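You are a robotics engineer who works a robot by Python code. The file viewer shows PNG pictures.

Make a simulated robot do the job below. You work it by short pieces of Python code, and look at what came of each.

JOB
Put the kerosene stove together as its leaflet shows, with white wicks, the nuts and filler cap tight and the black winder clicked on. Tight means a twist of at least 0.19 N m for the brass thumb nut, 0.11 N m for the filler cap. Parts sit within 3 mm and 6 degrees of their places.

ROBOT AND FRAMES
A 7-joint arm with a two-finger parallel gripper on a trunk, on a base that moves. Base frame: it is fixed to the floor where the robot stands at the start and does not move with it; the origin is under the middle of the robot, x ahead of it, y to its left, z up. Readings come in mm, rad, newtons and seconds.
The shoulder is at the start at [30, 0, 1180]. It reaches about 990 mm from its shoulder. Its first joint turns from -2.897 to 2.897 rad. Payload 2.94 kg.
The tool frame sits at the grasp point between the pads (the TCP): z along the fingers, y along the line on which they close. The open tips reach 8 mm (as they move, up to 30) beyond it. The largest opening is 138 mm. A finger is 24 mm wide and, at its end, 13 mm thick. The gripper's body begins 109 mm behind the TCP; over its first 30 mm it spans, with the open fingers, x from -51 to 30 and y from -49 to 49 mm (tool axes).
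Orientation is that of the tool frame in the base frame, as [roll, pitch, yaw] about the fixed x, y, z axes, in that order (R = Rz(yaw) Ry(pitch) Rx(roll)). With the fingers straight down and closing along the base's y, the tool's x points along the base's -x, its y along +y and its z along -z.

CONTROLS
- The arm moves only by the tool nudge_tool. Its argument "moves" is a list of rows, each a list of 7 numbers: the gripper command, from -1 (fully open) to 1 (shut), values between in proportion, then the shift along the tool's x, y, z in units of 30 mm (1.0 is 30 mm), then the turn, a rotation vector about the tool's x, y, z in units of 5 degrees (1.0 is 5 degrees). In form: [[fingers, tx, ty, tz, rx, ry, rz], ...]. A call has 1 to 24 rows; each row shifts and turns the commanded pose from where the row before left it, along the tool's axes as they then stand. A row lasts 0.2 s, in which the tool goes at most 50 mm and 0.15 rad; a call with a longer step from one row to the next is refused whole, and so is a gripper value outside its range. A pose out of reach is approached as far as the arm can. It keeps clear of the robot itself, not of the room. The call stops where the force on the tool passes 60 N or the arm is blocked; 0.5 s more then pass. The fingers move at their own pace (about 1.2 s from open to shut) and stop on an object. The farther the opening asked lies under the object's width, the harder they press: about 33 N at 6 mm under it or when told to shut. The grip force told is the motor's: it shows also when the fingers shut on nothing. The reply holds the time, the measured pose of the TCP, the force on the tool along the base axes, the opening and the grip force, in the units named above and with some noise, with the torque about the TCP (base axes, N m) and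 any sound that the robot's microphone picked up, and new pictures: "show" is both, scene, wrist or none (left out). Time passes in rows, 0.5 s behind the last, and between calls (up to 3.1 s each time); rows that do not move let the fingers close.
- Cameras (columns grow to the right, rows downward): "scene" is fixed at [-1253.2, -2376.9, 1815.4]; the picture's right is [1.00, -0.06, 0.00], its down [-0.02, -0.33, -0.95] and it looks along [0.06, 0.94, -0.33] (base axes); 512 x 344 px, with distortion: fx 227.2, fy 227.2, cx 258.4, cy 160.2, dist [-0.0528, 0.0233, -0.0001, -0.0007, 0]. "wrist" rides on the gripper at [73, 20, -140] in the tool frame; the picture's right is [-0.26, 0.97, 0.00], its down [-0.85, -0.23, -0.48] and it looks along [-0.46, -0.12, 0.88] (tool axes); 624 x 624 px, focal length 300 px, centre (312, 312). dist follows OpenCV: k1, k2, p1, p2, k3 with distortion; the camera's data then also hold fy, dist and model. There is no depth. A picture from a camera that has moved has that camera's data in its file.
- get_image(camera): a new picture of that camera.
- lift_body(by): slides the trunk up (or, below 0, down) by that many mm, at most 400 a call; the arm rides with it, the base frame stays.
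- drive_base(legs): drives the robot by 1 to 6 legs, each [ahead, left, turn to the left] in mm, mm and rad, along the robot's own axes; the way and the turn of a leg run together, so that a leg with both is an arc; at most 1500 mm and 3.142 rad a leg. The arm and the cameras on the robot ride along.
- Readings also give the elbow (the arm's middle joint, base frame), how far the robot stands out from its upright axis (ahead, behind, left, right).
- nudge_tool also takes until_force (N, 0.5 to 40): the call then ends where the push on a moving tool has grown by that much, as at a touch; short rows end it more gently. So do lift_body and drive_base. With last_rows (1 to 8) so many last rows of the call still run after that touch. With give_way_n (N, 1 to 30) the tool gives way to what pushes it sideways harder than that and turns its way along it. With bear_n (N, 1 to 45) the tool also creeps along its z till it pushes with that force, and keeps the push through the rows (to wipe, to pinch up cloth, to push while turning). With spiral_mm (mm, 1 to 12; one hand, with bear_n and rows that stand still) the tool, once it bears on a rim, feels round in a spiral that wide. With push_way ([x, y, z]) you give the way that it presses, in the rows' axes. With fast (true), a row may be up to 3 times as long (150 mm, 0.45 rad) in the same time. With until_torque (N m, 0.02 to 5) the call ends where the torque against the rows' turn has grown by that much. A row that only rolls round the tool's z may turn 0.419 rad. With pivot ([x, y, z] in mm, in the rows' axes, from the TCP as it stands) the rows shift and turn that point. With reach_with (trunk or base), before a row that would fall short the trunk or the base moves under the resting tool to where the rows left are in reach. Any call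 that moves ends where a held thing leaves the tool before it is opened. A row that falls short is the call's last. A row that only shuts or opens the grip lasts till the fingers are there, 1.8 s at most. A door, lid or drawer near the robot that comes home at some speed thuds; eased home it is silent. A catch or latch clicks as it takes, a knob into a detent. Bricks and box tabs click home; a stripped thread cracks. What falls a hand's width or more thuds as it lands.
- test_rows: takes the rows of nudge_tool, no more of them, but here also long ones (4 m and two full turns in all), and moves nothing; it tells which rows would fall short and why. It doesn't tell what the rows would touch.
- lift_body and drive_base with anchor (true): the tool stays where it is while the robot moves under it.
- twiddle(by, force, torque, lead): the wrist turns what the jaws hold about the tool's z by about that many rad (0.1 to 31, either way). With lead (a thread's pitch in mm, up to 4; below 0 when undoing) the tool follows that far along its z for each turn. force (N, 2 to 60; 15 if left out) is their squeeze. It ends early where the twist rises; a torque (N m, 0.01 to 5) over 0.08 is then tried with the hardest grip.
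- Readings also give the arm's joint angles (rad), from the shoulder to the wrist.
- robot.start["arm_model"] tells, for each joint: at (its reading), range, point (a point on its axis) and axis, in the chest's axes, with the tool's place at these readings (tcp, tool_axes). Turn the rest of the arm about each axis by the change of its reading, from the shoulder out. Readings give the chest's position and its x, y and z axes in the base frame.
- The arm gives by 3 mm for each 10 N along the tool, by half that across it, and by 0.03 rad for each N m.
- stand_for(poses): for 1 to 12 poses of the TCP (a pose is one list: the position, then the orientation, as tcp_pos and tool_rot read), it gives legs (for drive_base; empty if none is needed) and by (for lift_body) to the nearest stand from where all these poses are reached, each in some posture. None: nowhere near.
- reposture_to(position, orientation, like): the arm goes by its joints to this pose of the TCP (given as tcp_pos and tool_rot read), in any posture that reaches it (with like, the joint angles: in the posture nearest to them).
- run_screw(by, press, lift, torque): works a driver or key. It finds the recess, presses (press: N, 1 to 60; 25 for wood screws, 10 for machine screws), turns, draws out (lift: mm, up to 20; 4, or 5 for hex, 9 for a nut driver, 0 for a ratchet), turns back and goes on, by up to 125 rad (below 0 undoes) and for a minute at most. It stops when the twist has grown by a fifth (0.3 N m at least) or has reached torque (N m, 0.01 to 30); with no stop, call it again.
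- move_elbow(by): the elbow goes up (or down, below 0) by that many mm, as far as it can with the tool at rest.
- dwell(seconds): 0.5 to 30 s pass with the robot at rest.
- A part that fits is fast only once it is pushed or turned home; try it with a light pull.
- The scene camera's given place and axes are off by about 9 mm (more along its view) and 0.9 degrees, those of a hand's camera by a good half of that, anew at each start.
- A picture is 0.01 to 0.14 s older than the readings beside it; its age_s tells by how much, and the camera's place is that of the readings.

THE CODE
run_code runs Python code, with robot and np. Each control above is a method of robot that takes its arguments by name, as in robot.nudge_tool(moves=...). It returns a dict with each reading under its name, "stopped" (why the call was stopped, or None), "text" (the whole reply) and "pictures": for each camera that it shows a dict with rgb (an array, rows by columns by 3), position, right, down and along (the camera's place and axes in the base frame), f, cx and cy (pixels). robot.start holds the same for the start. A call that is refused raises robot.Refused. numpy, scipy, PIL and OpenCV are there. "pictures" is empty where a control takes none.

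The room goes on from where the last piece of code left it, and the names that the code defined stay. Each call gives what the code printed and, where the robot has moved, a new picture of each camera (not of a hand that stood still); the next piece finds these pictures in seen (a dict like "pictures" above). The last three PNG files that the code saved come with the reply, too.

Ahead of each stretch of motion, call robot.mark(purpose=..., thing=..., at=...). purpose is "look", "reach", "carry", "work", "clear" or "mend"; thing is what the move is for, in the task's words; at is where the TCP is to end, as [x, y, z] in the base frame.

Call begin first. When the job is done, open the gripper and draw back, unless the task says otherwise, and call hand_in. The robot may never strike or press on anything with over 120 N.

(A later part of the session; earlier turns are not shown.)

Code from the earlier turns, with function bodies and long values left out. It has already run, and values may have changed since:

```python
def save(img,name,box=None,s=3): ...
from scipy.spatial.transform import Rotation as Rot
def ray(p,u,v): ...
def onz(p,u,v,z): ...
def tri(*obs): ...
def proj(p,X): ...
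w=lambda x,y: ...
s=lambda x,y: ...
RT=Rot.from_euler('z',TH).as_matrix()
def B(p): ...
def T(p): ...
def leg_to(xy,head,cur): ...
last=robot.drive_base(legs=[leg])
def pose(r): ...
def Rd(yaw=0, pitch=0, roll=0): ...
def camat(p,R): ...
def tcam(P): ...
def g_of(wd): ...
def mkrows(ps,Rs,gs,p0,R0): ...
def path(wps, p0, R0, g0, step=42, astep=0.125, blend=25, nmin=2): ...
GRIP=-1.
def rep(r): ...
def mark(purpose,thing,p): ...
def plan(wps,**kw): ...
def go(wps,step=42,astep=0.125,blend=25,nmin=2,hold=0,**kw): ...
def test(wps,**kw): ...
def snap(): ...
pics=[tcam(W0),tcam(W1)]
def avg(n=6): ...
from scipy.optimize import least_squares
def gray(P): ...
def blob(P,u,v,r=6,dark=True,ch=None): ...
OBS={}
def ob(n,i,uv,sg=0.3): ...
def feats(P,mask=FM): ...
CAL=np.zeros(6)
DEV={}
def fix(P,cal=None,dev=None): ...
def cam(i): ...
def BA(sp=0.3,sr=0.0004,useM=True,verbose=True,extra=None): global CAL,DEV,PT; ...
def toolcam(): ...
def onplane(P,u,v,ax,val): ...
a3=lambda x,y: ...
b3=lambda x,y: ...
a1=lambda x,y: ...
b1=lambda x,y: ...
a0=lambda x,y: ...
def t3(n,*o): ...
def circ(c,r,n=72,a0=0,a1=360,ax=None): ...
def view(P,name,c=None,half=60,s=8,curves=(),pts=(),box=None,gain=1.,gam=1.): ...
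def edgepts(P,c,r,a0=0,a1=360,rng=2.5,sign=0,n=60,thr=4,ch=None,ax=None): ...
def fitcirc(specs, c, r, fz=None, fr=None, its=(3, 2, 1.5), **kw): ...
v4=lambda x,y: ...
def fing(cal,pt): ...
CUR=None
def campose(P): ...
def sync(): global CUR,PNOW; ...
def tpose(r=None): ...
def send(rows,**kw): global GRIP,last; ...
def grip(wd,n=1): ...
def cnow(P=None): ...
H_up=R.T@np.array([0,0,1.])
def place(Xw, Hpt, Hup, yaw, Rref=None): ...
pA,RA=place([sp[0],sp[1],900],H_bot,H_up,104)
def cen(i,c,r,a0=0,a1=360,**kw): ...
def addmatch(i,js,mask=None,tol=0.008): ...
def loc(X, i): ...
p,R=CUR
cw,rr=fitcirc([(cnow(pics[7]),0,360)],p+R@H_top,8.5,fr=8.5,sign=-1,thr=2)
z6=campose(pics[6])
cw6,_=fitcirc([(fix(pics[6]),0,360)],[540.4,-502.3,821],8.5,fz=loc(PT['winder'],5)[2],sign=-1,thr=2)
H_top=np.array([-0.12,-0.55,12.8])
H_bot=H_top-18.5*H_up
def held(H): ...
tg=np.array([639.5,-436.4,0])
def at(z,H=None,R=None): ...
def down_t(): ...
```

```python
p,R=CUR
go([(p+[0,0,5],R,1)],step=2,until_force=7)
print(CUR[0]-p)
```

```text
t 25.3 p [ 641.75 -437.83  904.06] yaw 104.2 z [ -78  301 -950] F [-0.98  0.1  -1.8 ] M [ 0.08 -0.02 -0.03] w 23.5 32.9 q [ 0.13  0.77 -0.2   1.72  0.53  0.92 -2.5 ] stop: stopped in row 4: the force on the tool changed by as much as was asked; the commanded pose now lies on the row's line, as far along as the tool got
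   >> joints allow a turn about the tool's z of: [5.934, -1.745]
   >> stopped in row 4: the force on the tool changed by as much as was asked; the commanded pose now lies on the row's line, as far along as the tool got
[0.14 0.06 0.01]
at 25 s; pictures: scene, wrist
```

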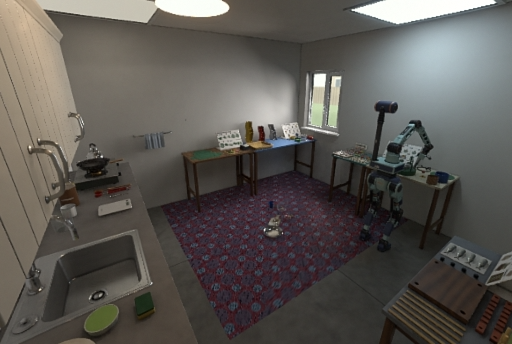

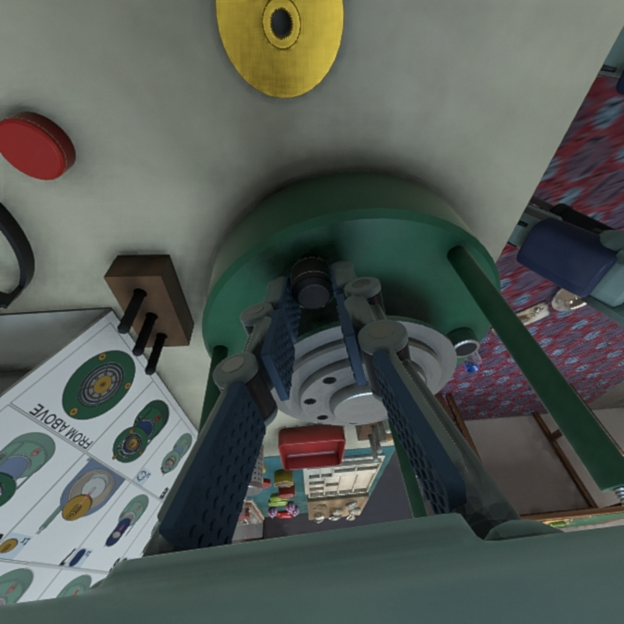

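```python
for i in (8,9):
    ob('sprdisc',i,cen(i,PT['sprdisc'],31.1,0,180),0.3)
    ob('cap',i,cen(i,PT['cap'],15,-60,120,sign=1,fr=15),0.4)
    ob('filler',i,cen(i,PT['filler'],9,sign=1),0.3)
    for k in (3,4):
        q=proj(cam(i),PT['h%d'%k]);uv,r_=blob(pics[i],*q,7);ob('h%d'%k,i,uv,0.3)
X=BA(sp=0.6,sr=0.001,extra=fing);TC=toolcam()
TCi=dict(TC);TCi['rgb']=pics[7]['rgb']
g=[np.array([[12,y,z] for z in np.arange(-70,31,1.)]) for y in (12,22,32,42)]+[np.array([[12,y,z] for y in np.arange(12,43,1.)]) for z in range(-70,31,10)]
view(TCi,'a.png',box=(320,240,470,420),s=7,curves=g,gam=0.7)
view(cam(9),'b.png',box=(380,290,500,410),s=8,gam=0.7,pts=[PT['filler']],curves=[circ(PT['filler'],11.5),circ([*PT['filler'][:2],862],11.5)])
```

```text
circle [ 648.72 -540.33  807.31] r 30.50 n [60] med px 0.11
circle [ 792.05 -491.32  820.8 ] r 15.00 n [59] med px 0.26
circle [ 518.99 -353.54  878.38] r 8.75 n [60] med px 0.23
circle [ 649.07 -539.53  807.31] r 30.72 n [60] med px 0.11
circle [ 792.91 -489.9   820.8 ] r 15.00 n [39] med px 0.15
circle [ 518.12 -350.83  878.38] r 8.93 n [51] med px 0.19
cal mrad/mm [-4.65 -5.26  3.17 -0.79  0.62  5.49] +- [1.13 1.12 1.25 0.28 1.04 1.25] median px 0.1165590861298961
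 dev 0 [ 0.51 -0.64 -0.63  0.09  0.14  0.12]
 dev 1 [-0.37  0.97  0.52  0.34  0.56 -0.16]
 dev 2 [ 1.   -0.56 -0.97  0.3   0.08  0.01]
 dev 3 [-0.39 -0.38  0.93  0.31 -0.2  -0.7 ]
 dev 4 [-0.97  0.76 -0.49 -0.42 -0.93 -0.8 ]
 dev 5 [-0.1  -0.23  0.13  0.08 -0.18  0.01]
 dev 6 [-0.1   0.05 -0.06 -0.02 -0.19 -0.13]
 dev 7 [ 0.74 -0.23  0.08  0.61  0.47  0.57]
 dev 8 [ 0.78  0.18  0.64 -0.42  0.44  1.12]
 dev 9 [-0.24 -0.28  0.61 -0.87 -0.18 -0.06]
h0 [ 568.89 -346.72  910.33] [0.29 0.69 0.74]
h1 [ 582.07 -320.3   912.15] [0.36 1.25 0.31 0.13]
h2 [ 609.78 -311.38  912.5 ] [0.2  0.05 0.21 0.42]
h3 [ 635.76 -324.35  912.35] [0.14 0.16 0.08 0.28 0.32 0.6 ]
h4 [ 644.99 -351.98  912.17] [0.07 0.2  0.07 0.2  0.21 0.16 0.22]
h5 [ 632.   -377.99  912.33] [0.11 0.15 0.05 0.07]
h6 [ 604.35 -387.16  912.39] [0.01 0.19 0.1  0.16]
h7 [ 578.19 -374.45  912.1 ] [0.15 0.51 0.26 0.01]
winder [ 542.18 -503.49  821.46] [0.23 0.52 0.16]
filler [ 516.85 -350.8   877.62] [0.34 0.53 0.4  0.22 0.05 0.17 0.23]
spreader [ 648.   -539.41  819.79] [0.55 0.31 0.32 0.21]
postL [ 560.07 -254.65 1007.81] [0.14 0.78 0.65]
spindle [ 640.55 -435.71  883.59] [0.41 0.18 0.43]
collar [ 639.93 -435.47  871.52] [0.01 0.13 0.17]
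sprdisc [ 648.09 -539.48  806.42] [0.19 0.13 0.14 0.07 0.15 0.64 0.13 0.14]
cap [ 792.61 -489.79  819.66] [0.26 0.18 0.14 0.47 0.31 0.71]
a.png box (320, 240, 470, 420) s 7
b.png box (380, 290, 500, 410) s 8
at 25 s; pictures: a.png, b.png
```

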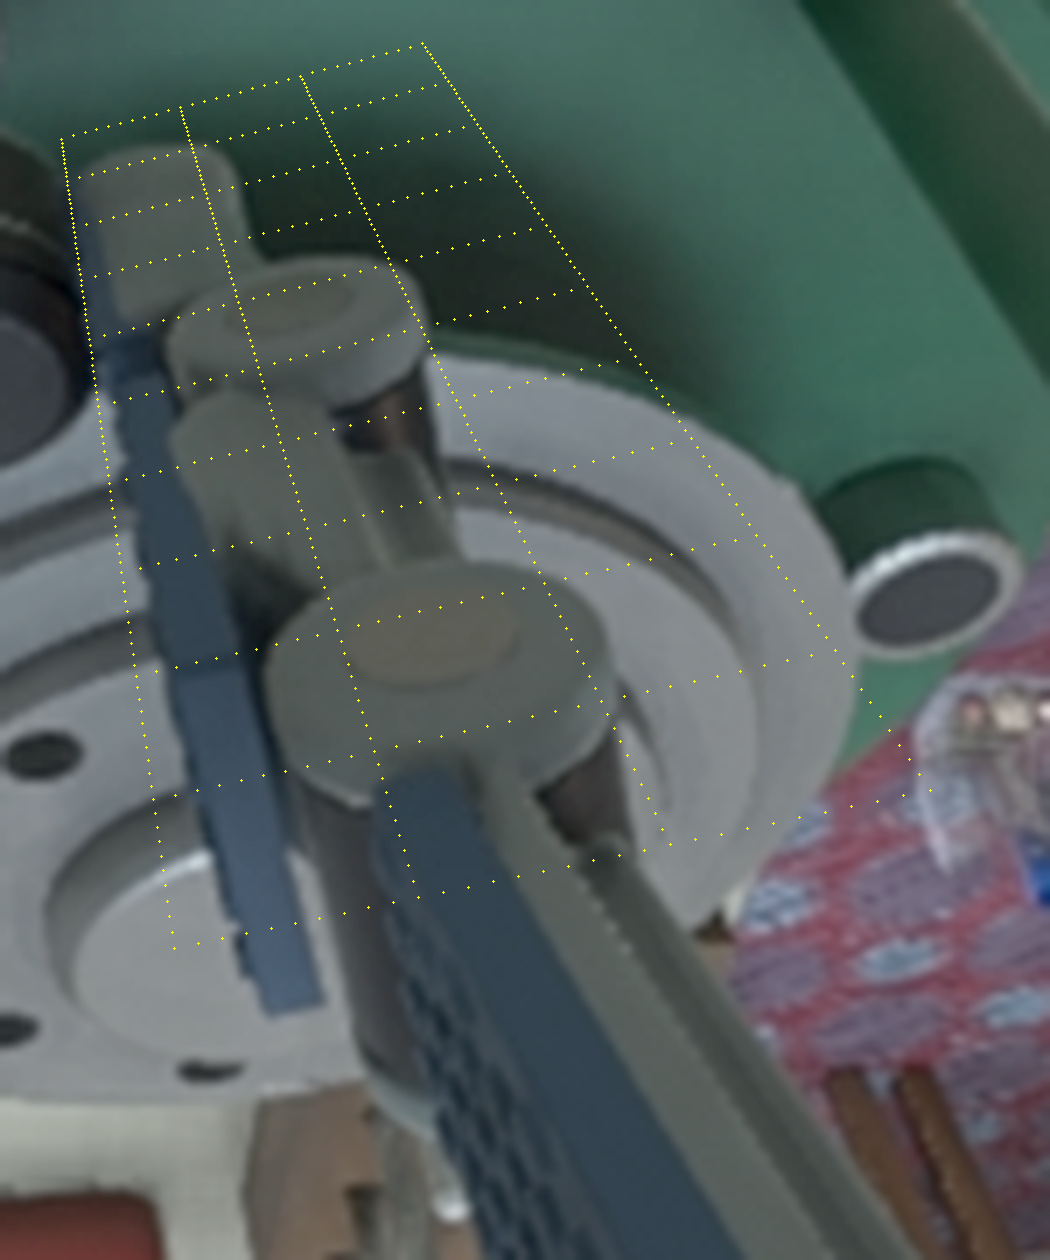

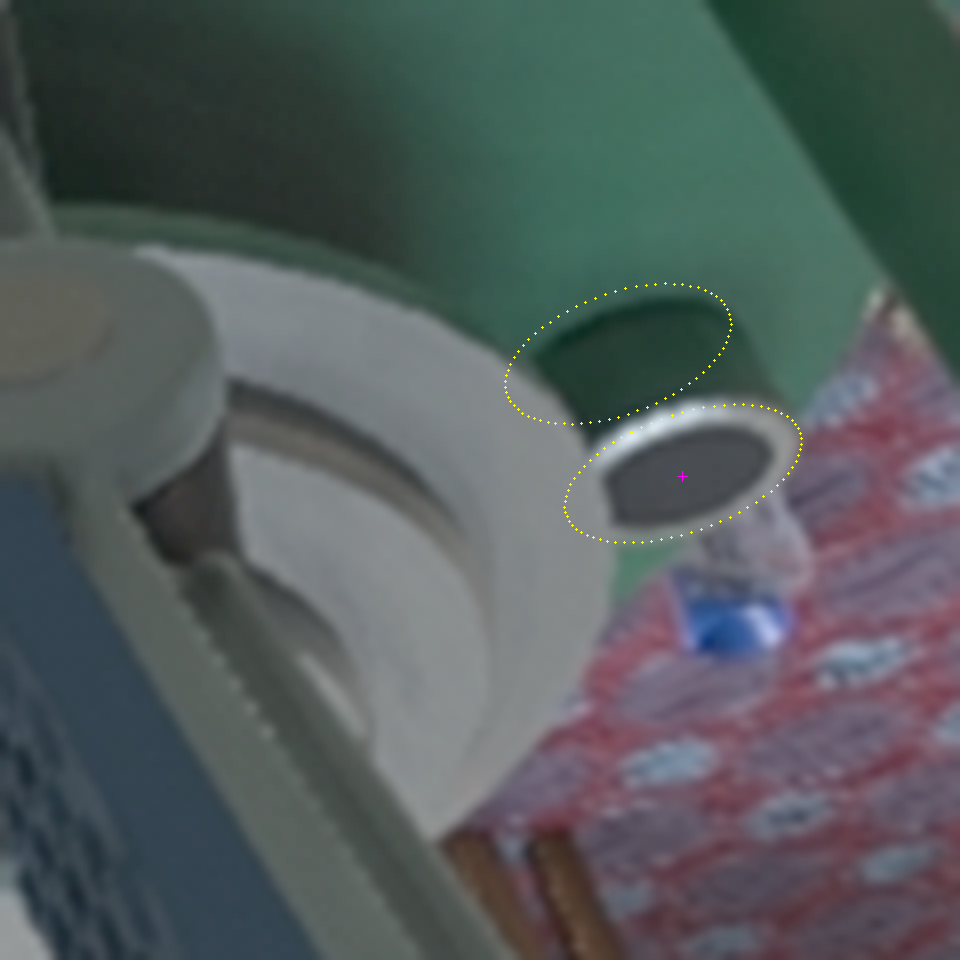

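```python
def skew(v): return np.array([[0,-v[2],v[1]],[v[2],0,-v[0]],[-v[1],v[0],0.]])
def meas():
    p,R=pose(last);p,R=T(p),RT.T@R
    return (p+CUR[0])/2,R@Rot.from_rotvec(Rot.from_matrix(R.T@CUR[1]).as_rotvec()/2).as_matrix()
MN=np.diag([.8**2]*3+[.003**2]*3)
CMD=list(meas());COV=MN.copy();ERR=[]
def kf(rows,r):
    global COV
    p,R=CMD;p0=p.copy();turned=False
    for w_ in rows:
        p=p+R@np.array(w_[1:4])*30;R=R@Rot.from_rotvec(np.array(w_[4:7])*5,degrees=True).as_matrix();turned|=np.abs(w_[4:7]).max()>0.1
    pm,Rm=meas();st=r['stopped'] or ''
    if st or rows is None or kf.free:
        F=np.eye(6)
        if 'measured one' in st or turned or kf.free: CMD[:]=[pm,Rm];COV=MN.copy()
        else:
            d=p-p0;n=np.linalg.norm(d);CMD[:]=[pm,R];COV[:3,:]=0;COV[:,:3]=0;COV[:3,:3]=MN[:3,:3]
        return
    F=np.eye(6);F[:3,3:]=-skew(p-p0);COV=F@COV@F.T+np.diag([.15**2]*3+[.0004**2]*3)
    e=np.r_[pm-p,Rot.from_matrix(Rm@R.T).as_rotvec()];ERR.append(e);print('   err mm',e[:3],'mrad',e[3:]*1000)
    if np.linalg.norm(r['ft_force'])<4:
        K=COV@np.linalg.inv(COV+MN);dx=K@e;COV=(np.eye(6)-K)@COV
        p=p+dx[:3];R=Rot.from_rotvec(dx[3:]).as_matrix()@R
    CMD[:]=[p,R]
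def send(rows,**kw):
    global last,GRIP
    last=robot.nudge_tool(moves=rows,**kw);GRIP=rows[-1][0];sync();rep(last)
    kf.free=any(k in kw for k in('bear_n','give_way_n','pivot','reach_with'));kf(rows,last);return last
def rep(r):
    p,R=meas(); y=np.degrees(np.arctan2(-R[0,1],R[1,1]))
    print('t %.1f p'%r['clock'],p,'yaw %.1f'%y,'z',np.round(R[:,2]*1000).astype(int),'F',T(r['ft_force']),'M',T(r['torque']),'w',r['grip_width'],r['grasp_force'],'q',np.array(r['joint angles']))
    std=('clock','tcp_pos','tool_rot','ft_force','torque:','grip_width','grasp_force','joint angles','elbow','trunk travel','robot x','stands out','chest','joints allow')
    for l in r['text'].split('\n'):
        if not l.startswith(std): print('   >>',l[:170])
def plan(wps,p0=None,R0=None,g0=None,**kw):
    if p0 is None: p0,R0=CMD
    return mkrows(*path(wps,p0,R0,GRIP if g0 is None else g0,**kw),p0,R0)
def go(wps,step=42,astep=0.125,blend=25,nmin=2,hold=0,pre=None,post=None,**kw):
    rows=[] if pre is None else [[g_of(pre),0,0,0,0,0,0]]
    rows+=plan(wps,g0=None if pre is None else g_of(pre),step=step,astep=astep,blend=blend,nmin=nmin)
    rows+=[[rows[-1][0],0,0,0,0,0,0]]*hold
    if post is not None: rows+=[[g_of(post),0,0,0,0,0,0]]
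    assert len(rows)<=24,len(rows)
    return send(rows,**kw)
p,R=CMD
Rc=Rd(27);capc=PT['cap'].copy();OFFX=-6.5
pc=np.array([capc[0],capc[1],835.])-Rc@[OFFX,0,0]
mark('clear','black winder',p-R[:,2]*45)
go([(p-R[:,2]*45,R,g_of(40))],pre=34,step=25)
mark('reach','filler cap',pc)
go([([700,-485,955],Rd(65,9),g_of(44)),(pc+[-8,0,65],Rd(30,1),g_of(46)),(pc+[0,0,40],Rc,g_of(46))])
P10=avg(4);i=len(pics)-1;print(i)
view(cam(i),'a.png',capc,60,8,curves=[circ(capc,15),circ([capc[0],capc[1],802.5],15)])
```

```text
t 27.0 p [ 645.11 -452.11  947.19] yaw 104.1 z [ -77  302 -950] F [-0.88  0.28 -0.2 ] M [-0.01 -0.04  0.02] w 39.6 0.1 q [ 0.15  0.7  -0.22  1.68  0.49  1.01 -2.47]
   err mm [-0.06 -1.22  0.16] mrad [-0.22 -0.89  0.72]
t 30.0 p [ 787.3  -493.72  874.49] yaw 26.9 z [   -3     0 -1000] F [-0.09  0.05 -0.1 ] M [-0.01 -0.   -0.01] w 45.4 0.0 q [-0.12  1.14 -0.6   1.16  0.64  1.03 -1.  ]
   err mm [ 0.48 -0.98 -0.51] mrad [ 0.43  3.21 -1.73]
10
a.png box (258, 217, 378, 337) s 8
at 30 s; pictures: scene, wrist, a.png
```

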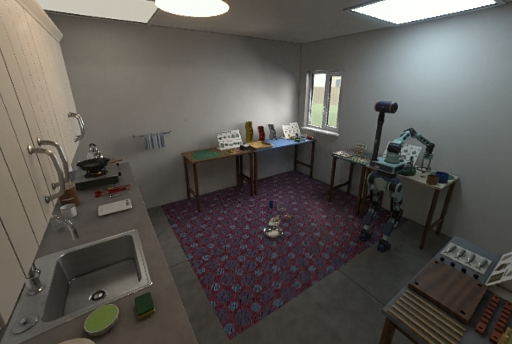

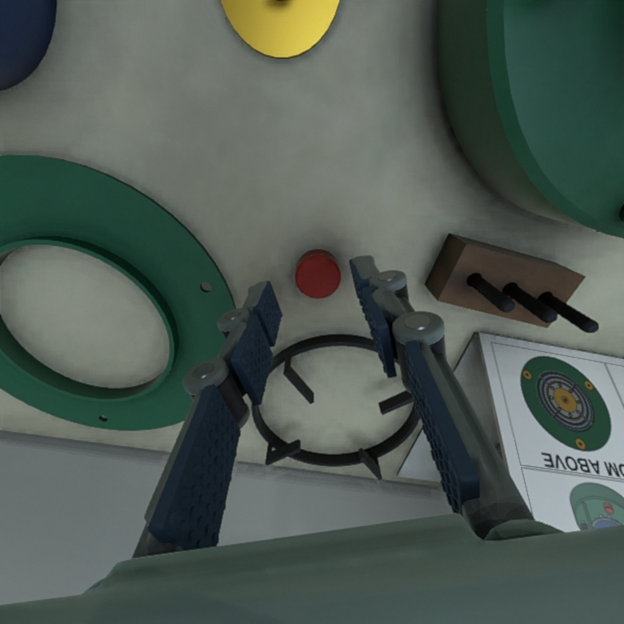

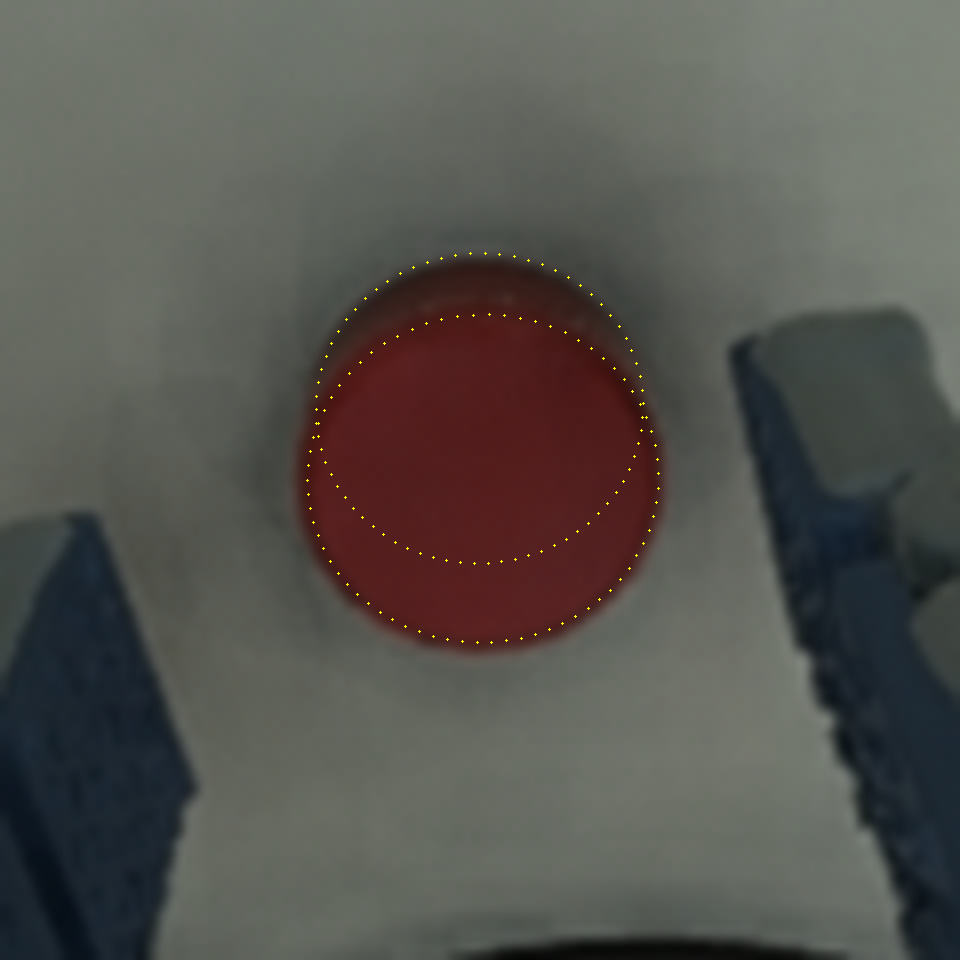

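```python
red=lambda im:im[...,1]*1.0-im[...,0]*0.7
cc,rc=fitcirc([(cam(10),-70,120),(cam(7),-10,190),(cam(9),0,180),(cam(4),40,180)],capc,15.5,sign=1,ch=red)
cc2,rc2=fitcirc([(cam(10),-70,120)],cc,rc,fz=cc[2],sign=1,ch=red)
pc=np.array([(cc[0]+cc2[0])/2,(cc[1]+cc2[1])/2,834.5])-Rc@[OFFX,0,0]
go([(pc,Rc,g_of(42))],step=14,until_force=4)
```

```text
circle [ 793.01 -490.03  818.  ] r 16.09 n [60, 60, 57, 60] med px 0.17
circle [ 793.64 -489.72  818.  ] r 15.72 n [60] med px 0.03
t 32.1 p [ 787.55 -493.13  835.34] yaw 27.1 z [   -1     1 -1000] F [1.17 0.02 0.4 ] M [ 0.03 -0.01 -0.01] w 42.8 0.0 q [-0.1   1.2  -0.56  1.14  0.65  0.97 -1.  ]
   err mm [ 0.01 -0.3   0.84] mrad [1.04 0.99 0.9 ]
at 32 s; pictures: scene, wrist
```

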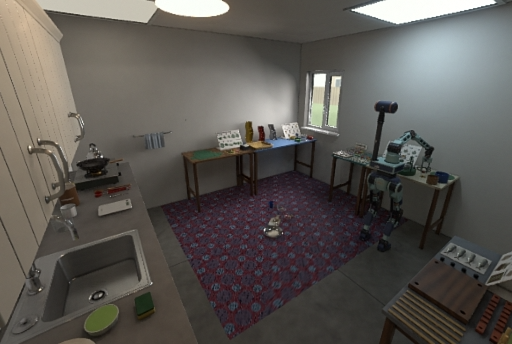

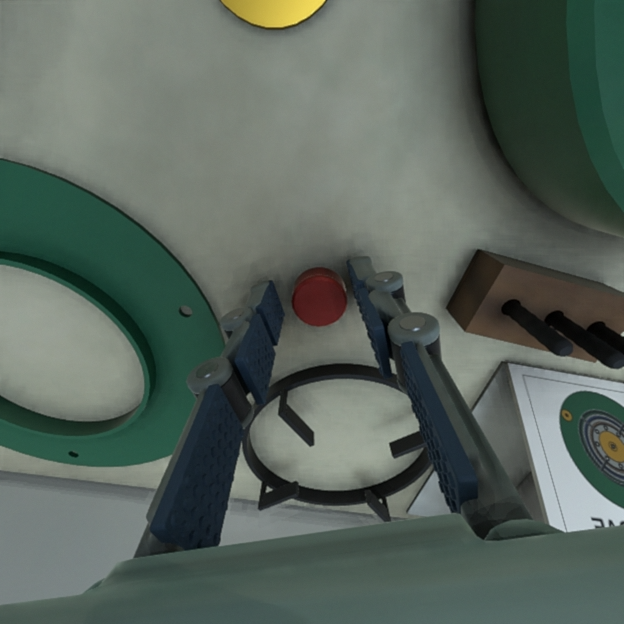

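```python
P11=avg(3)
r=go([(pc-[0,0,3],Rc,g_of(42))],step=3,until_force=3)
if not r['stopped']:
    grip(0)
    P12=avg(3);print(len(pics)-1)
    c_,r_=fitcirc([(fix(P12),-70,120)],cc,15.7,fz=818,sign=1,ch=red);print(CUR[1].T@(c_-CUR[0]))
```

```text
t 32.8 p [ 787.79 -492.82  832.35] yaw 27.0 z [   -1     0 -1000] F [ 0.06  0.31 -0.9 ] M [-0.01 -0.    0.01] w 42.8 0.0 q [-0.1   1.21 -0.56  1.13  0.65  0.97 -1.  ]
   err mm [0.25 0.01 0.85] mrad [0.44 1.39 0.76]
t 33.6 p [ 788.74 -493.41  831.56] yaw 27.0 z [   -1     1 -1000] F [-0.33  0.42 -0.5 ] M [ 0.03 -0.02  0.03] w 31.1 32.7 q [-0.1   1.21 -0.56  1.13  0.65  0.97 -1.  ]
   >> mean force: [0.09, 0.05, 0.04]
   err mm [ 1.15 -0.6  -0.13] mrad [0.65 1.11 0.04]
12
circle [ 794.05 -490.28  818.  ] r 15.72 n [60] med px 0.13
[-6.87 -0.26 12.62]
at 34 s; pictures: scene, wrist
```

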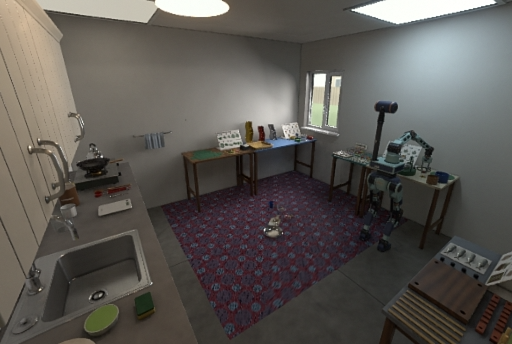

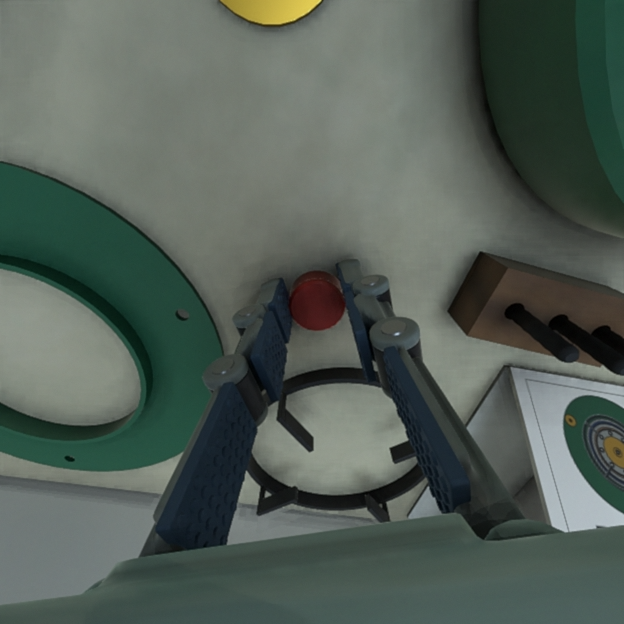

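```python
H_rim=np.array([-7.2,-0.2,13.3]);H_bot=H_rim+[0,0,15.5]
tg=PT['filler'].copy();p=CMD[0].copy()
mark('carry','filler cap',at(872,R=Rd(25)))
wps=[(p+[-5,0,70],Rc,1),([690,-440,975],Rd(25),1),([600,-368,980],Rd(25),1),(at(946,R=Rd(25))+[6,0,0],Rd(25),1),(at(932,R=Rd(25)),Rd(25),1)]
test(wps);go(wps,step=38,blend=30)
P13=avg(4);i=len(pics)-1;print(i)
view(cam(i),'a.png',tg,60,8,curves=[circ(tg,11.5),circ(held(H_rim),15.8)])
```

```text
every row is in reach
t 36.6 p [ 509.33 -353.27  960.89] yaw 25.0 z [    0    -2 -1000] F [-0.15 -0.26  1.3 ] M [0.01 0.   0.03] w 31.1 33.2 q [-0.77  0.38 -0.79  2.32  0.49  0.6  -0.83]
   err mm [-0.91  0.39  0.09] mrad [-1.68  0.47 -0.13]
13
a.png box (256, 206, 376, 326) s 8
at 37 s; pictures: scene, wrist, a.png
```

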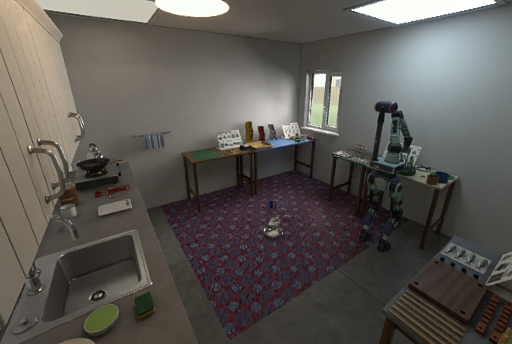

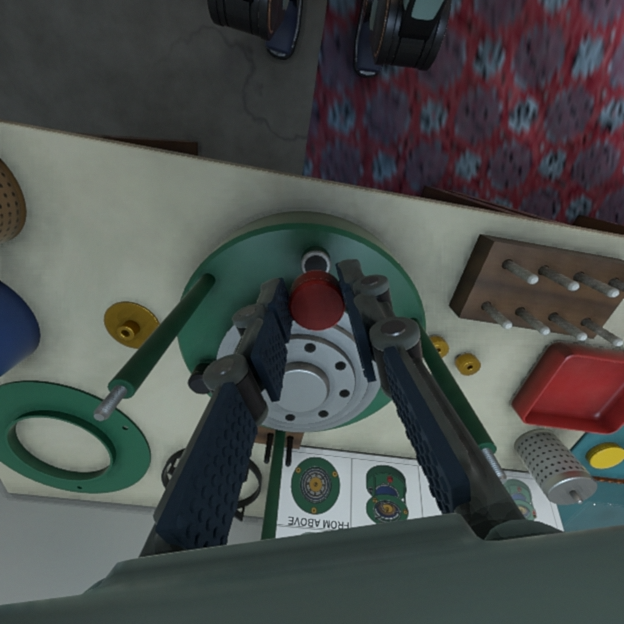

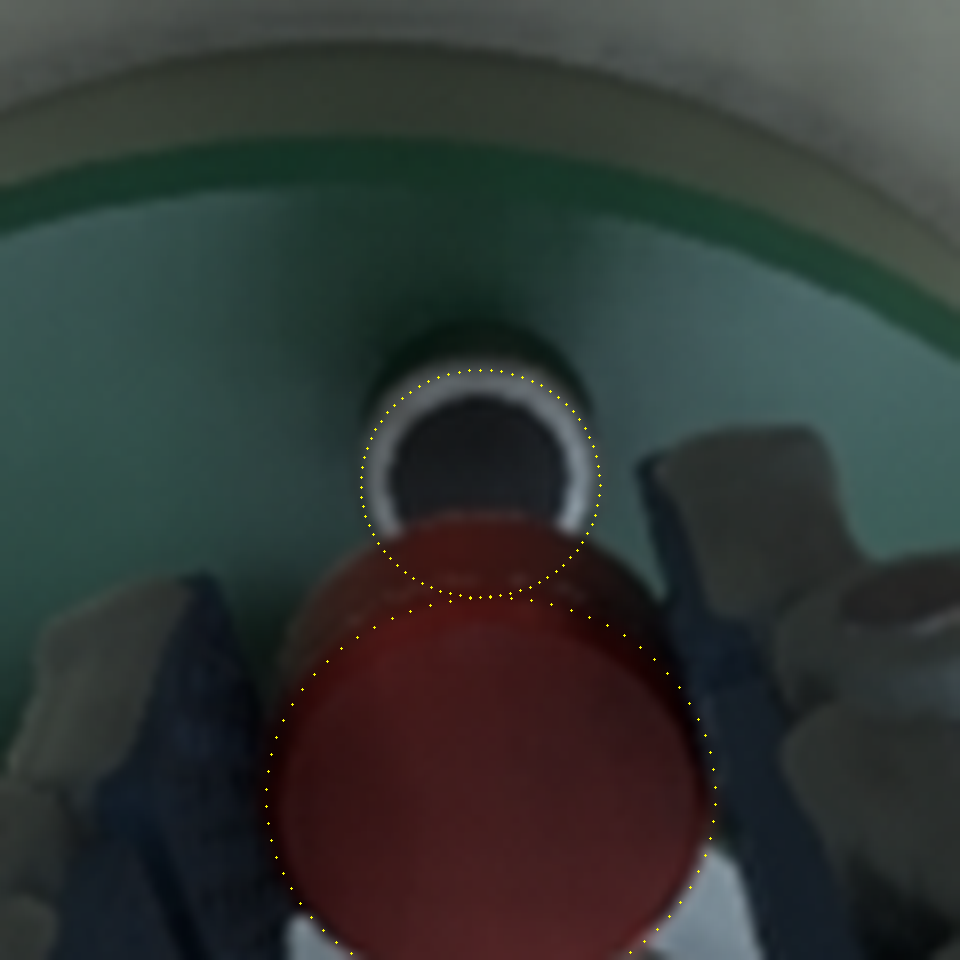

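```python
ob('filler',13,cen(13,PT['filler'],9,100,310,sign=1,fr=8.9),0.25)
for k in (0,1,2,3,4):
    q=proj(cam(13),PT['h%d'%k]);uv,r_=blob(pics[13],*q,8);print(k,uv-q,r_);ob('h%d'%k,13,uv,0.25)
ob('sprdisc',13,cen(13,PT['sprdisc'],31.1,150,400),0.4)
addmatch(13,[1,2,3])
X=BA(sp=0.55,sr=0.0012,extra=fing);TC=toolcam()
print(loc(PT['filler'],13),CMD[0]+CMD[1]@H_bot,held(H_bot))
```

```text
circle [ 516.67 -350.94  877.62] r 8.90 n [60] med px 0.13
0 [0.27 0.74] 5.097132620615863
1 [ 0.02 -0.96] 4.775823027206191
2 [ 0.51 -1.21] 4.3710471924911625
3 [ 0.57 -0.96] 4.0189645409425
4 [ 0.56 -0.63] 3.9678584529865697
circle [ 647.81 -538.28  806.42] r 32.03 n [51] med px 0.15
match 13 1 3
match 13 2 0
match 13 3 1
cal mrad/mm [-4.4  -5.18  3.23 -0.82  0.74  5.48] +- [1.1  1.13 1.2  0.28 0.94 1.14] median px 0.1151673281784311
 dev 0 [ 0.46 -0.66 -0.46 -0.02  0.15  0.1 ]
 dev 1 [-0.21  1.05  0.75  0.37  0.45 -0.17]
 dev 2 [ 1.26 -0.78 -1.14  0.23  0.12 -0.01]
 dev 3 [-0.06 -0.55  1.26  0.23 -0.28 -0.75]
 dev 4 [-1.56  1.01 -0.54 -0.38 -0.78 -0.75]
 dev 5 [-0.17 -0.29  0.16  0.06 -0.17 -0.02]
 dev 6 [-0.16  0.11 -0.09 -0.04 -0.18 -0.14]
 dev 7 [ 1.03 -0.46  0.23  0.61  0.46  0.37]
 dev 8 [ 1.13  0.19  0.96 -0.35  0.41  0.93]
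 dev 9 [-0.36 -0.31  0.89 -0.81 -0.12 -0.15]
 dev 13 [-0.51 -0.28 -1.09  0.12 -0.05  0.59]
h0 [ 569.11 -346.77  911.78] [0.21 1.43 0.22 0.11]
h1 [ 582.04 -320.56  912.07] [0.1  1.34 0.11 0.21 0.09]
h2 [ 609.74 -311.32  912.26] [0.14 0.13 0.14 0.51 0.23]
h3 [ 635.76 -324.29  912.24] [0.1  0.18 0.06 0.26 0.29 0.66 0.13]
h4 [ 645.02 -351.95  912.11] [0.08 0.17 0.06 0.14 0.24 0.18 0.21 0.12]
h5 [ 632.02 -377.97  912.25] [0.11 0.14 0.05 0.06]
h6 [ 604.37 -387.15  912.32] [0.01 0.17 0.1  0.14]
h7 [ 578.22 -374.44  912.04] [0.15 0.53 0.24 0.01]
winder [ 542.2  -503.47  821.52] [0.21 0.55 0.15]
filler [ 517.   -351.01  877.7 ] [0.54 0.43 0.58 0.12 0.06 0.19 0.27 0.24]
spreader [ 648.04 -539.33  819.74] [0.58 0.35 0.32 0.23]
postL [ 560.05 -254.66 1007.81] [0.15 0.83 0.66]
spindle [ 640.59 -435.7   883.45] [0.41 0.18 0.42]
collar [ 639.97 -435.42  871.44] [0.01 0.13 0.19]
sprdisc [ 648.16 -539.4   806.37] [0.21 0.12 0.12 0.06 0.17 0.62 0.1  0.18 0.3 ]
cap [ 792.69 -489.67  819.55] [0.22 0.17 0.17 0.46 0.28 0.68]
[ 516.81 -350.76  877.09] [ 516.66 -350.72  931.98] [ 515.08 -350.9   931.56]
at 37 s; pictures: none, as the robot has not moved
```

```python
tg=np.array([517.5,-350.8,0]);R25=Rd(25)
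go([(at(888,R=R25),R25,1)],step=20)
print(held(H_bot))
P14=avg(3)
view(cnow(),'a.png',held(H_bot),50,10,curves=[circ(PT['filler'],11.8),circ([*PT['filler'][:2],864],11.8),circ(held(H_bot),15.8)],gam=0.7)
```

```text
t 37.9 p [ 511.38 -353.7   917.67] yaw 24.9 z [    0    -1 -1000] F [-0.24 -0.21  0.7 ] M [ 0.03 -0.04  0.01] w 31.1 32.7 q [-0.64  0.49 -0.64  2.33  0.63  0.49 -0.96]
   err mm [ 0.49 -0.04  0.87] mrad [-1.33  0.19 -1.95]
[ 518.   -351.27  888.82]
a.png box (267, 244, 367, 344) s 10
at 38 s; pictures: scene, wrist, a.png
```

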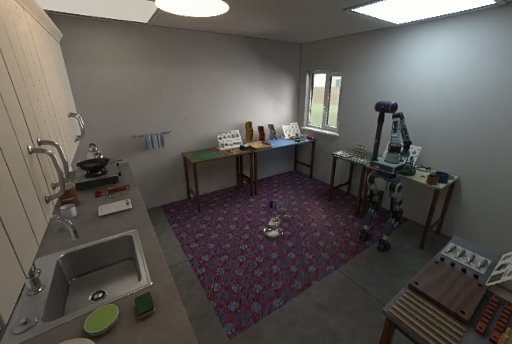

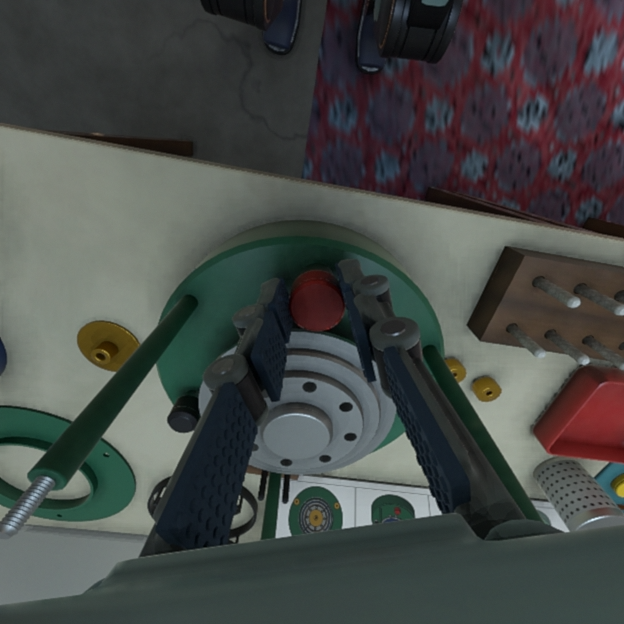

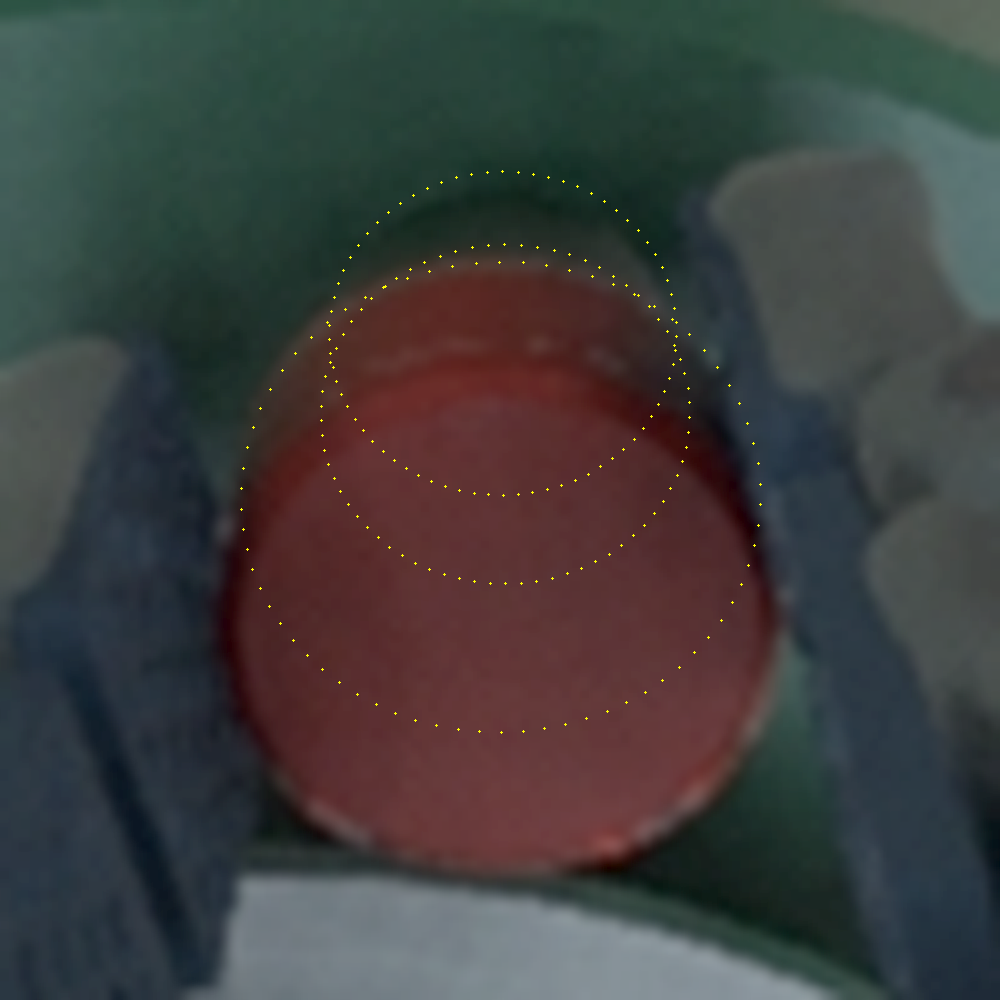

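```python
def holeobs(i,ks,sg=0.25):
    for k in ks:
        P=cam(i);q=proj(P,PT['h%d'%k]);rr=4.4*299.6/((PT['h%d'%k]-P['position'])@P['along'])
        uv,r_=blob(pics[i],*q,rr*1.25+2.2);ob('h%d'%k,i,uv,sg)
def pnp(i,sp=0.55,sr=0.0012):
    O=[(PT[n],np.array(o[1:3]),o[3]) for n,os in OBS.items() if n in PT for o in os if o[0]==i]
    sc=np.array([.001]*3+[1]*3)
    def res(y):
        x=y*sc;P=fix(pics[i],CAL,x)
        return np.concatenate([(proj(P,X)-uv)/s for X,uv,s in O]+[x[:3]/sr,x[3:]/sp])
    s_=least_squares(res,np.zeros(6),loss='soft_l1',f_scale=1.5);DEV[i]=s_.x*sc
    print('pnp',i,s_.x,'res',np.round(s_.fun[:2*len(O)],1))
    return truepose(i)
def truepose(i):
    p,R=campose(pics[i]);d=DEV.get(i,np.zeros(6));Q=Rot.from_rotvec(d[:3]).as_matrix();c=pics[i]['position']
    return c+d[3:]+Q@(p-c),Q@R
holeobs(14,(0,1,2,3,4));ob('sprdisc',14,cen(14,PT['sprdisc'],31.1,150,400),0.5)
p,R=pnp(14)
TCi=dict(TC);TCi['rgb']=pics[14]['rgb']
print('cap',p+R@H_bot,'filler',PT['filler'],'cmd',CMD[0]+CMD[1]@H_bot)
```

```text
circle [ 649.44 -539.21  806.37] r 32.26 n [51] med px 0.18
pnp 14 [-0.61  1.43  0.98 -0.59  0.38 -0.23] res [-1.7 16.4 -0.4 -0.6  1.3 -0.4  1.2 -0.1  0.5 -0.9 -1.9 -0.5]
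cap [ 517.14 -350.91  888.46] filler [ 517.   -351.01  877.7 ] cmd [ 517.62 -350.77  888.2 ]
at 38 s; pictures: none, as the robot has not moved
```

```python
OBS['h0']=[o for o in OBS['h0'] if o[0]!=14]
go([(CMD[0]+[-0.2,0,-26],R25,1)],step=5,until_force=4)
print(held(H_bot))
```

```text
t 39.6 p [ 511.91 -353.11  899.68] yaw 24.9 z [    0     0 -1000] F [ 0.38 -0.34  0.7 ] M [ 0.02 -0.02  0.01] w 31.1 33.3 q [-0.58  0.53 -0.57  2.33  0.68  0.45 -1.  ]
   >> stopped in row 6: the force on the tool changed by as much as was asked; the commanded pose now lies on the row's line, as far along as the tool got
[ 517.52 -350.36  870.95]
at 40 s; pictures: scene, wrist
```

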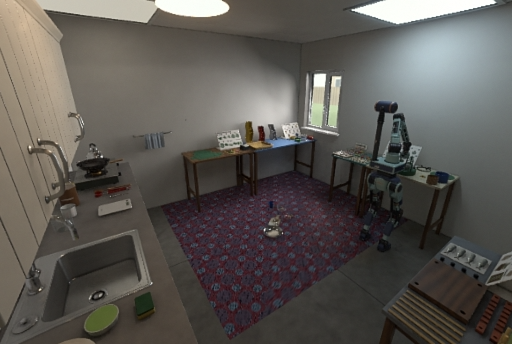

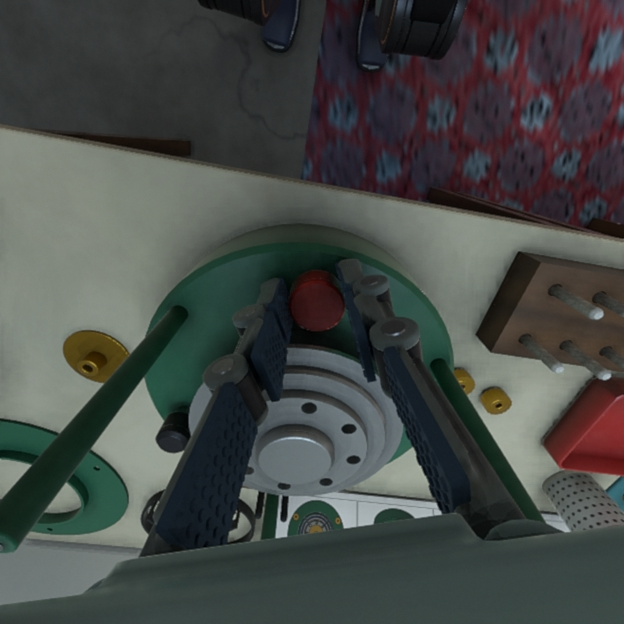

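```python
PIV=[float(H_rim[0]),float(H_rim[1]),0.]
def axis_torque(r,piv):
    R=meas()[1];rr=R@np.array(piv)/1000;F=T(r['ft_force']);M=T(r['torque']);return M[2]-np.cross(rr,F)[2]
mark('work','filler cap',CMD[0])
r=send([[1,0,0,0,0,0,1.4]]*7,pivot=PIV,bear_n=5,until_torque=0.15)
print(held(H_bot),axis_torque(r,PIV))
```

```text
t 41.5 p [ 510.9  -348.25  899.39] yaw -24.2 z [    3     6 -1000] F [ 0.79 -1.84  3.1 ] M [0.02 0.02 0.  ] w 31.1 32.8 q [-0.73  0.59 -0.74  2.33  0.87  0.52 -0.3 ]
[ 517.06 -350.61  870.67] 0.009452446967983242
at 41 s; pictures: scene, wrist
```

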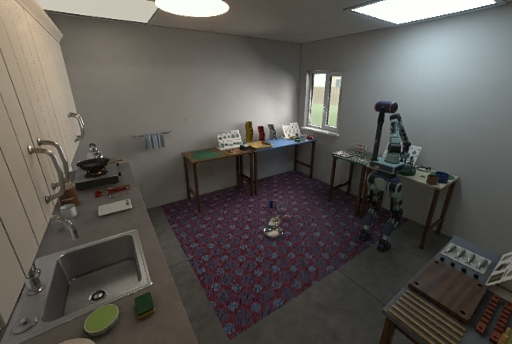

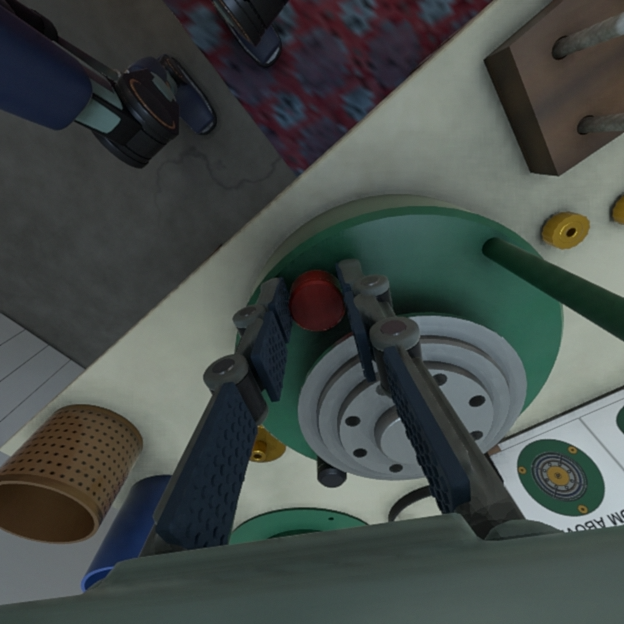

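```python
def yawof(R): return np.degrees(np.arctan2(-R[0,1],R[1,1]))
def capz(P=None):
    P=cnow(P);c_,r_=fitcirc([(P,yawof(CUR[1])-70,yawof(CUR[1])+70)],held(H_rim),15.75,fr=15.75,sign=1,ch=red,thr=2);return c_
def regrip(axis,piv,y1,z,wopen,n=5,wshut=0):
    p,R=CMD;y0=yawof(R);ys=np.linspace(y0,y1,n+1)[1:];Rs=[Rd(y) for y in ys]
    ps=[np.array([axis[0],axis[1],p[2]+(z-p[2])*(k+1)/n])-Q@np.array(piv) for k,Q in enumerate(Rs)]
    g=g_of(wopen)
    return send([[g,0,0,0,0,0,0]]+mkrows(ps,Rs,[g]*n,p,R)+[[g_of(wshut),0,0,0,0,0,0]])
AX=np.array([517.1,-350.8]);turned=49;zc=899.4
for k in range(3):
    regrip(AX,PIV,26,zc,37,n=7)
    r=send([[1,0,0,0,0,0,1.45]]*7,pivot=PIV,bear_n=4,until_torque=0.15)
    turned+=26-yawof(meas()[1]);zc=meas()[0][2]
    print('== turned',turned,'z',zc,'T',axis_torque(r,PIV),held(H_bot))
    if r['stopped']: break
```

```text
t 44.4 p [ 510.92 -352.23  897.46] yaw 26.4 z [   -1    -4 -1000] F [ 1.41 -1.16  0.1 ] M [-0.03 -0.04 -0.04] w 31.5 32.8 q [-0.55  0.53 -0.54  2.33  0.65  0.43 -1.  ]
   err mm [ 0.38  1.55 -1.94] mrad [-3.88  0.64  6.71]
t 46.2 p [ 510.57 -347.41  897.04] yaw -24.4 z [   -2    -4 -1000] F [ 1.07 -1.54  3.5 ] M [ 0.06 -0.04  0.04] w 31.5 33.3 q [-0.72  0.59 -0.72  2.33  0.85  0.5  -0.27]
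== turned 99.41772443628109 z 897.0436409459983 T 0.04657986734703014 [ 516.68 -349.85  868.07]
t 49.1 p [ 510.61 -353.63  896.48] yaw 26.0 z [    2    -5 -1000] F [ 0.69 -0.4  -0.1 ] M [-0.04 -0.    0.02] w 31.8 32.7 q [-0.53  0.53 -0.51  2.33  0.64  0.41 -0.98]
   err mm [ 0.07  0.15 -0.57] mrad [-5.44 -1.57 -0.42]
t 51.0 p [ 510.1  -347.35  894.97] yaw -25.0 z [   -2    -3 -1000] F [-0.67 -0.77  5.  ] M [-0.15  0.13  0.01] w 31.8 32.5 q [-0.7   0.59 -0.69  2.33  0.84  0.49 -0.25]
== turned 150.4364732936898 z 894.9730126181254 T 0.017108233038110224 [ 515.91 -350.29  865.83]
t 53.9 p [ 509.98 -353.23  893.85] yaw 26.1 z [    1     1 -1000] F [ 0.21 -0.24  0.1 ] M [0.   0.01 0.03] w 31.8 32.4 q [-0.49  0.52 -0.47  2.33  0.61  0.41 -0.97]
   err mm [-0.56  0.54 -1.12] mrad [ 1.47 -0.93  2.22]
t 55.7 p [ 510.81 -347.55  893.41] yaw -24.3 z [   -1     0 -1000] F [-0.54 -0.73  2.7 ] M [-0.02 -0.05  0.  ] w 31.8 33.0 q [-0.67  0.58 -0.66  2.33  0.82  0.47 -0.25]
== turned 200.7462602263014 z 893.4110308194722 T 0.006416482655376425 [ 517.07 -349.96  864.21]
at 56 s; pictures: scene, wrist
```

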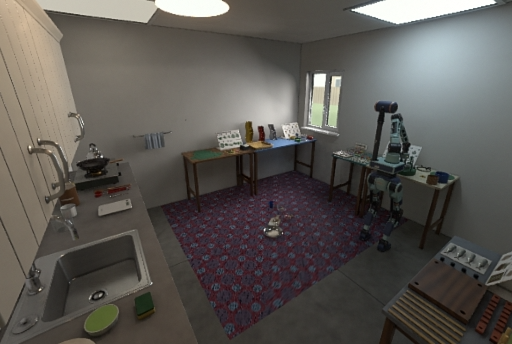

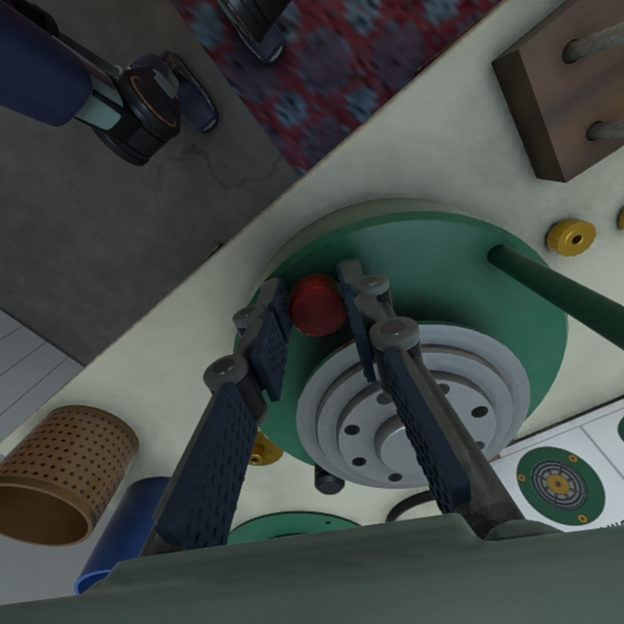

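```python
P=avg(3);i=len(pics)-1;print(i)
holeobs(i,(3,4,5,6));p,R=pnp(i)
def capheight(P,yaw):
    best=[]
    e=edgepts(P,[AX[0],AX[1],capheight.z],15.75,yaw-50,yaw+50,rng=4,sign=1,ch=red,thr=2)
    f=lambda z:np.median([np.hypot(*(onz(P,*q,z)[:2]-AX))-15.75 for q in e])
    zs=np.arange(872,892,.1);z=zs[np.argmin([abs(f(z)) for z in zs])];return z
capheight.z=884
print('rim z',capheight(cam(i),-24),'tcp',p)
view(cam(i),'a.png',[*AX,880],50,10,curves=[circ([*AX,884],15.75),circ([*AX,864],11.8)],gam=0.7)
```

```text
15
pnp 15 [-0.55  0.2   1.63 -3.94  4.07  3.36] res [  1.8 -13.2  27.5 -15.   -3.6   2.5  -2.5   5.8]
rim z 881.000000000002 tcp [ 506.74 -342.74  896.39]
a.png box (265, 263, 365, 363) s 10
at 56 s; pictures: a.png
```

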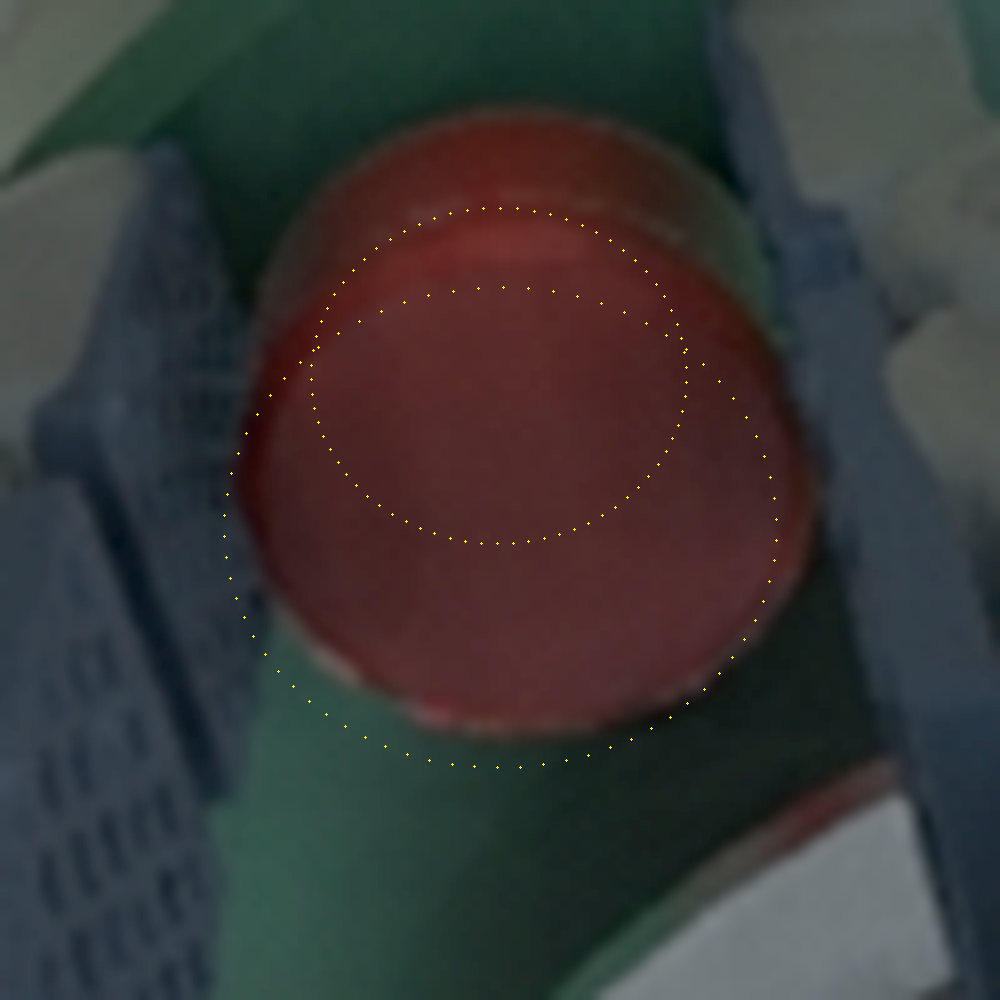

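```python
DEV.pop(15)
for n in OBS: OBS[n]=[o for o in OBS[n] if o[0]!=15]
print('rim z',capheight(cam(15),-24))
view(cam(15),'a.png',box=(270,250,560,510),s=4,pts=[PT['h%d'%k] for k in range(8)],curves=[circ([*AX,884],15.75),circ([606.9,-349.2,900],70.3,200)],gam=0.7)
```

```text
rim z 885.200000000003
a.png box (270, 250, 560, 510) s 4
at 56 s; pictures: a.png
```

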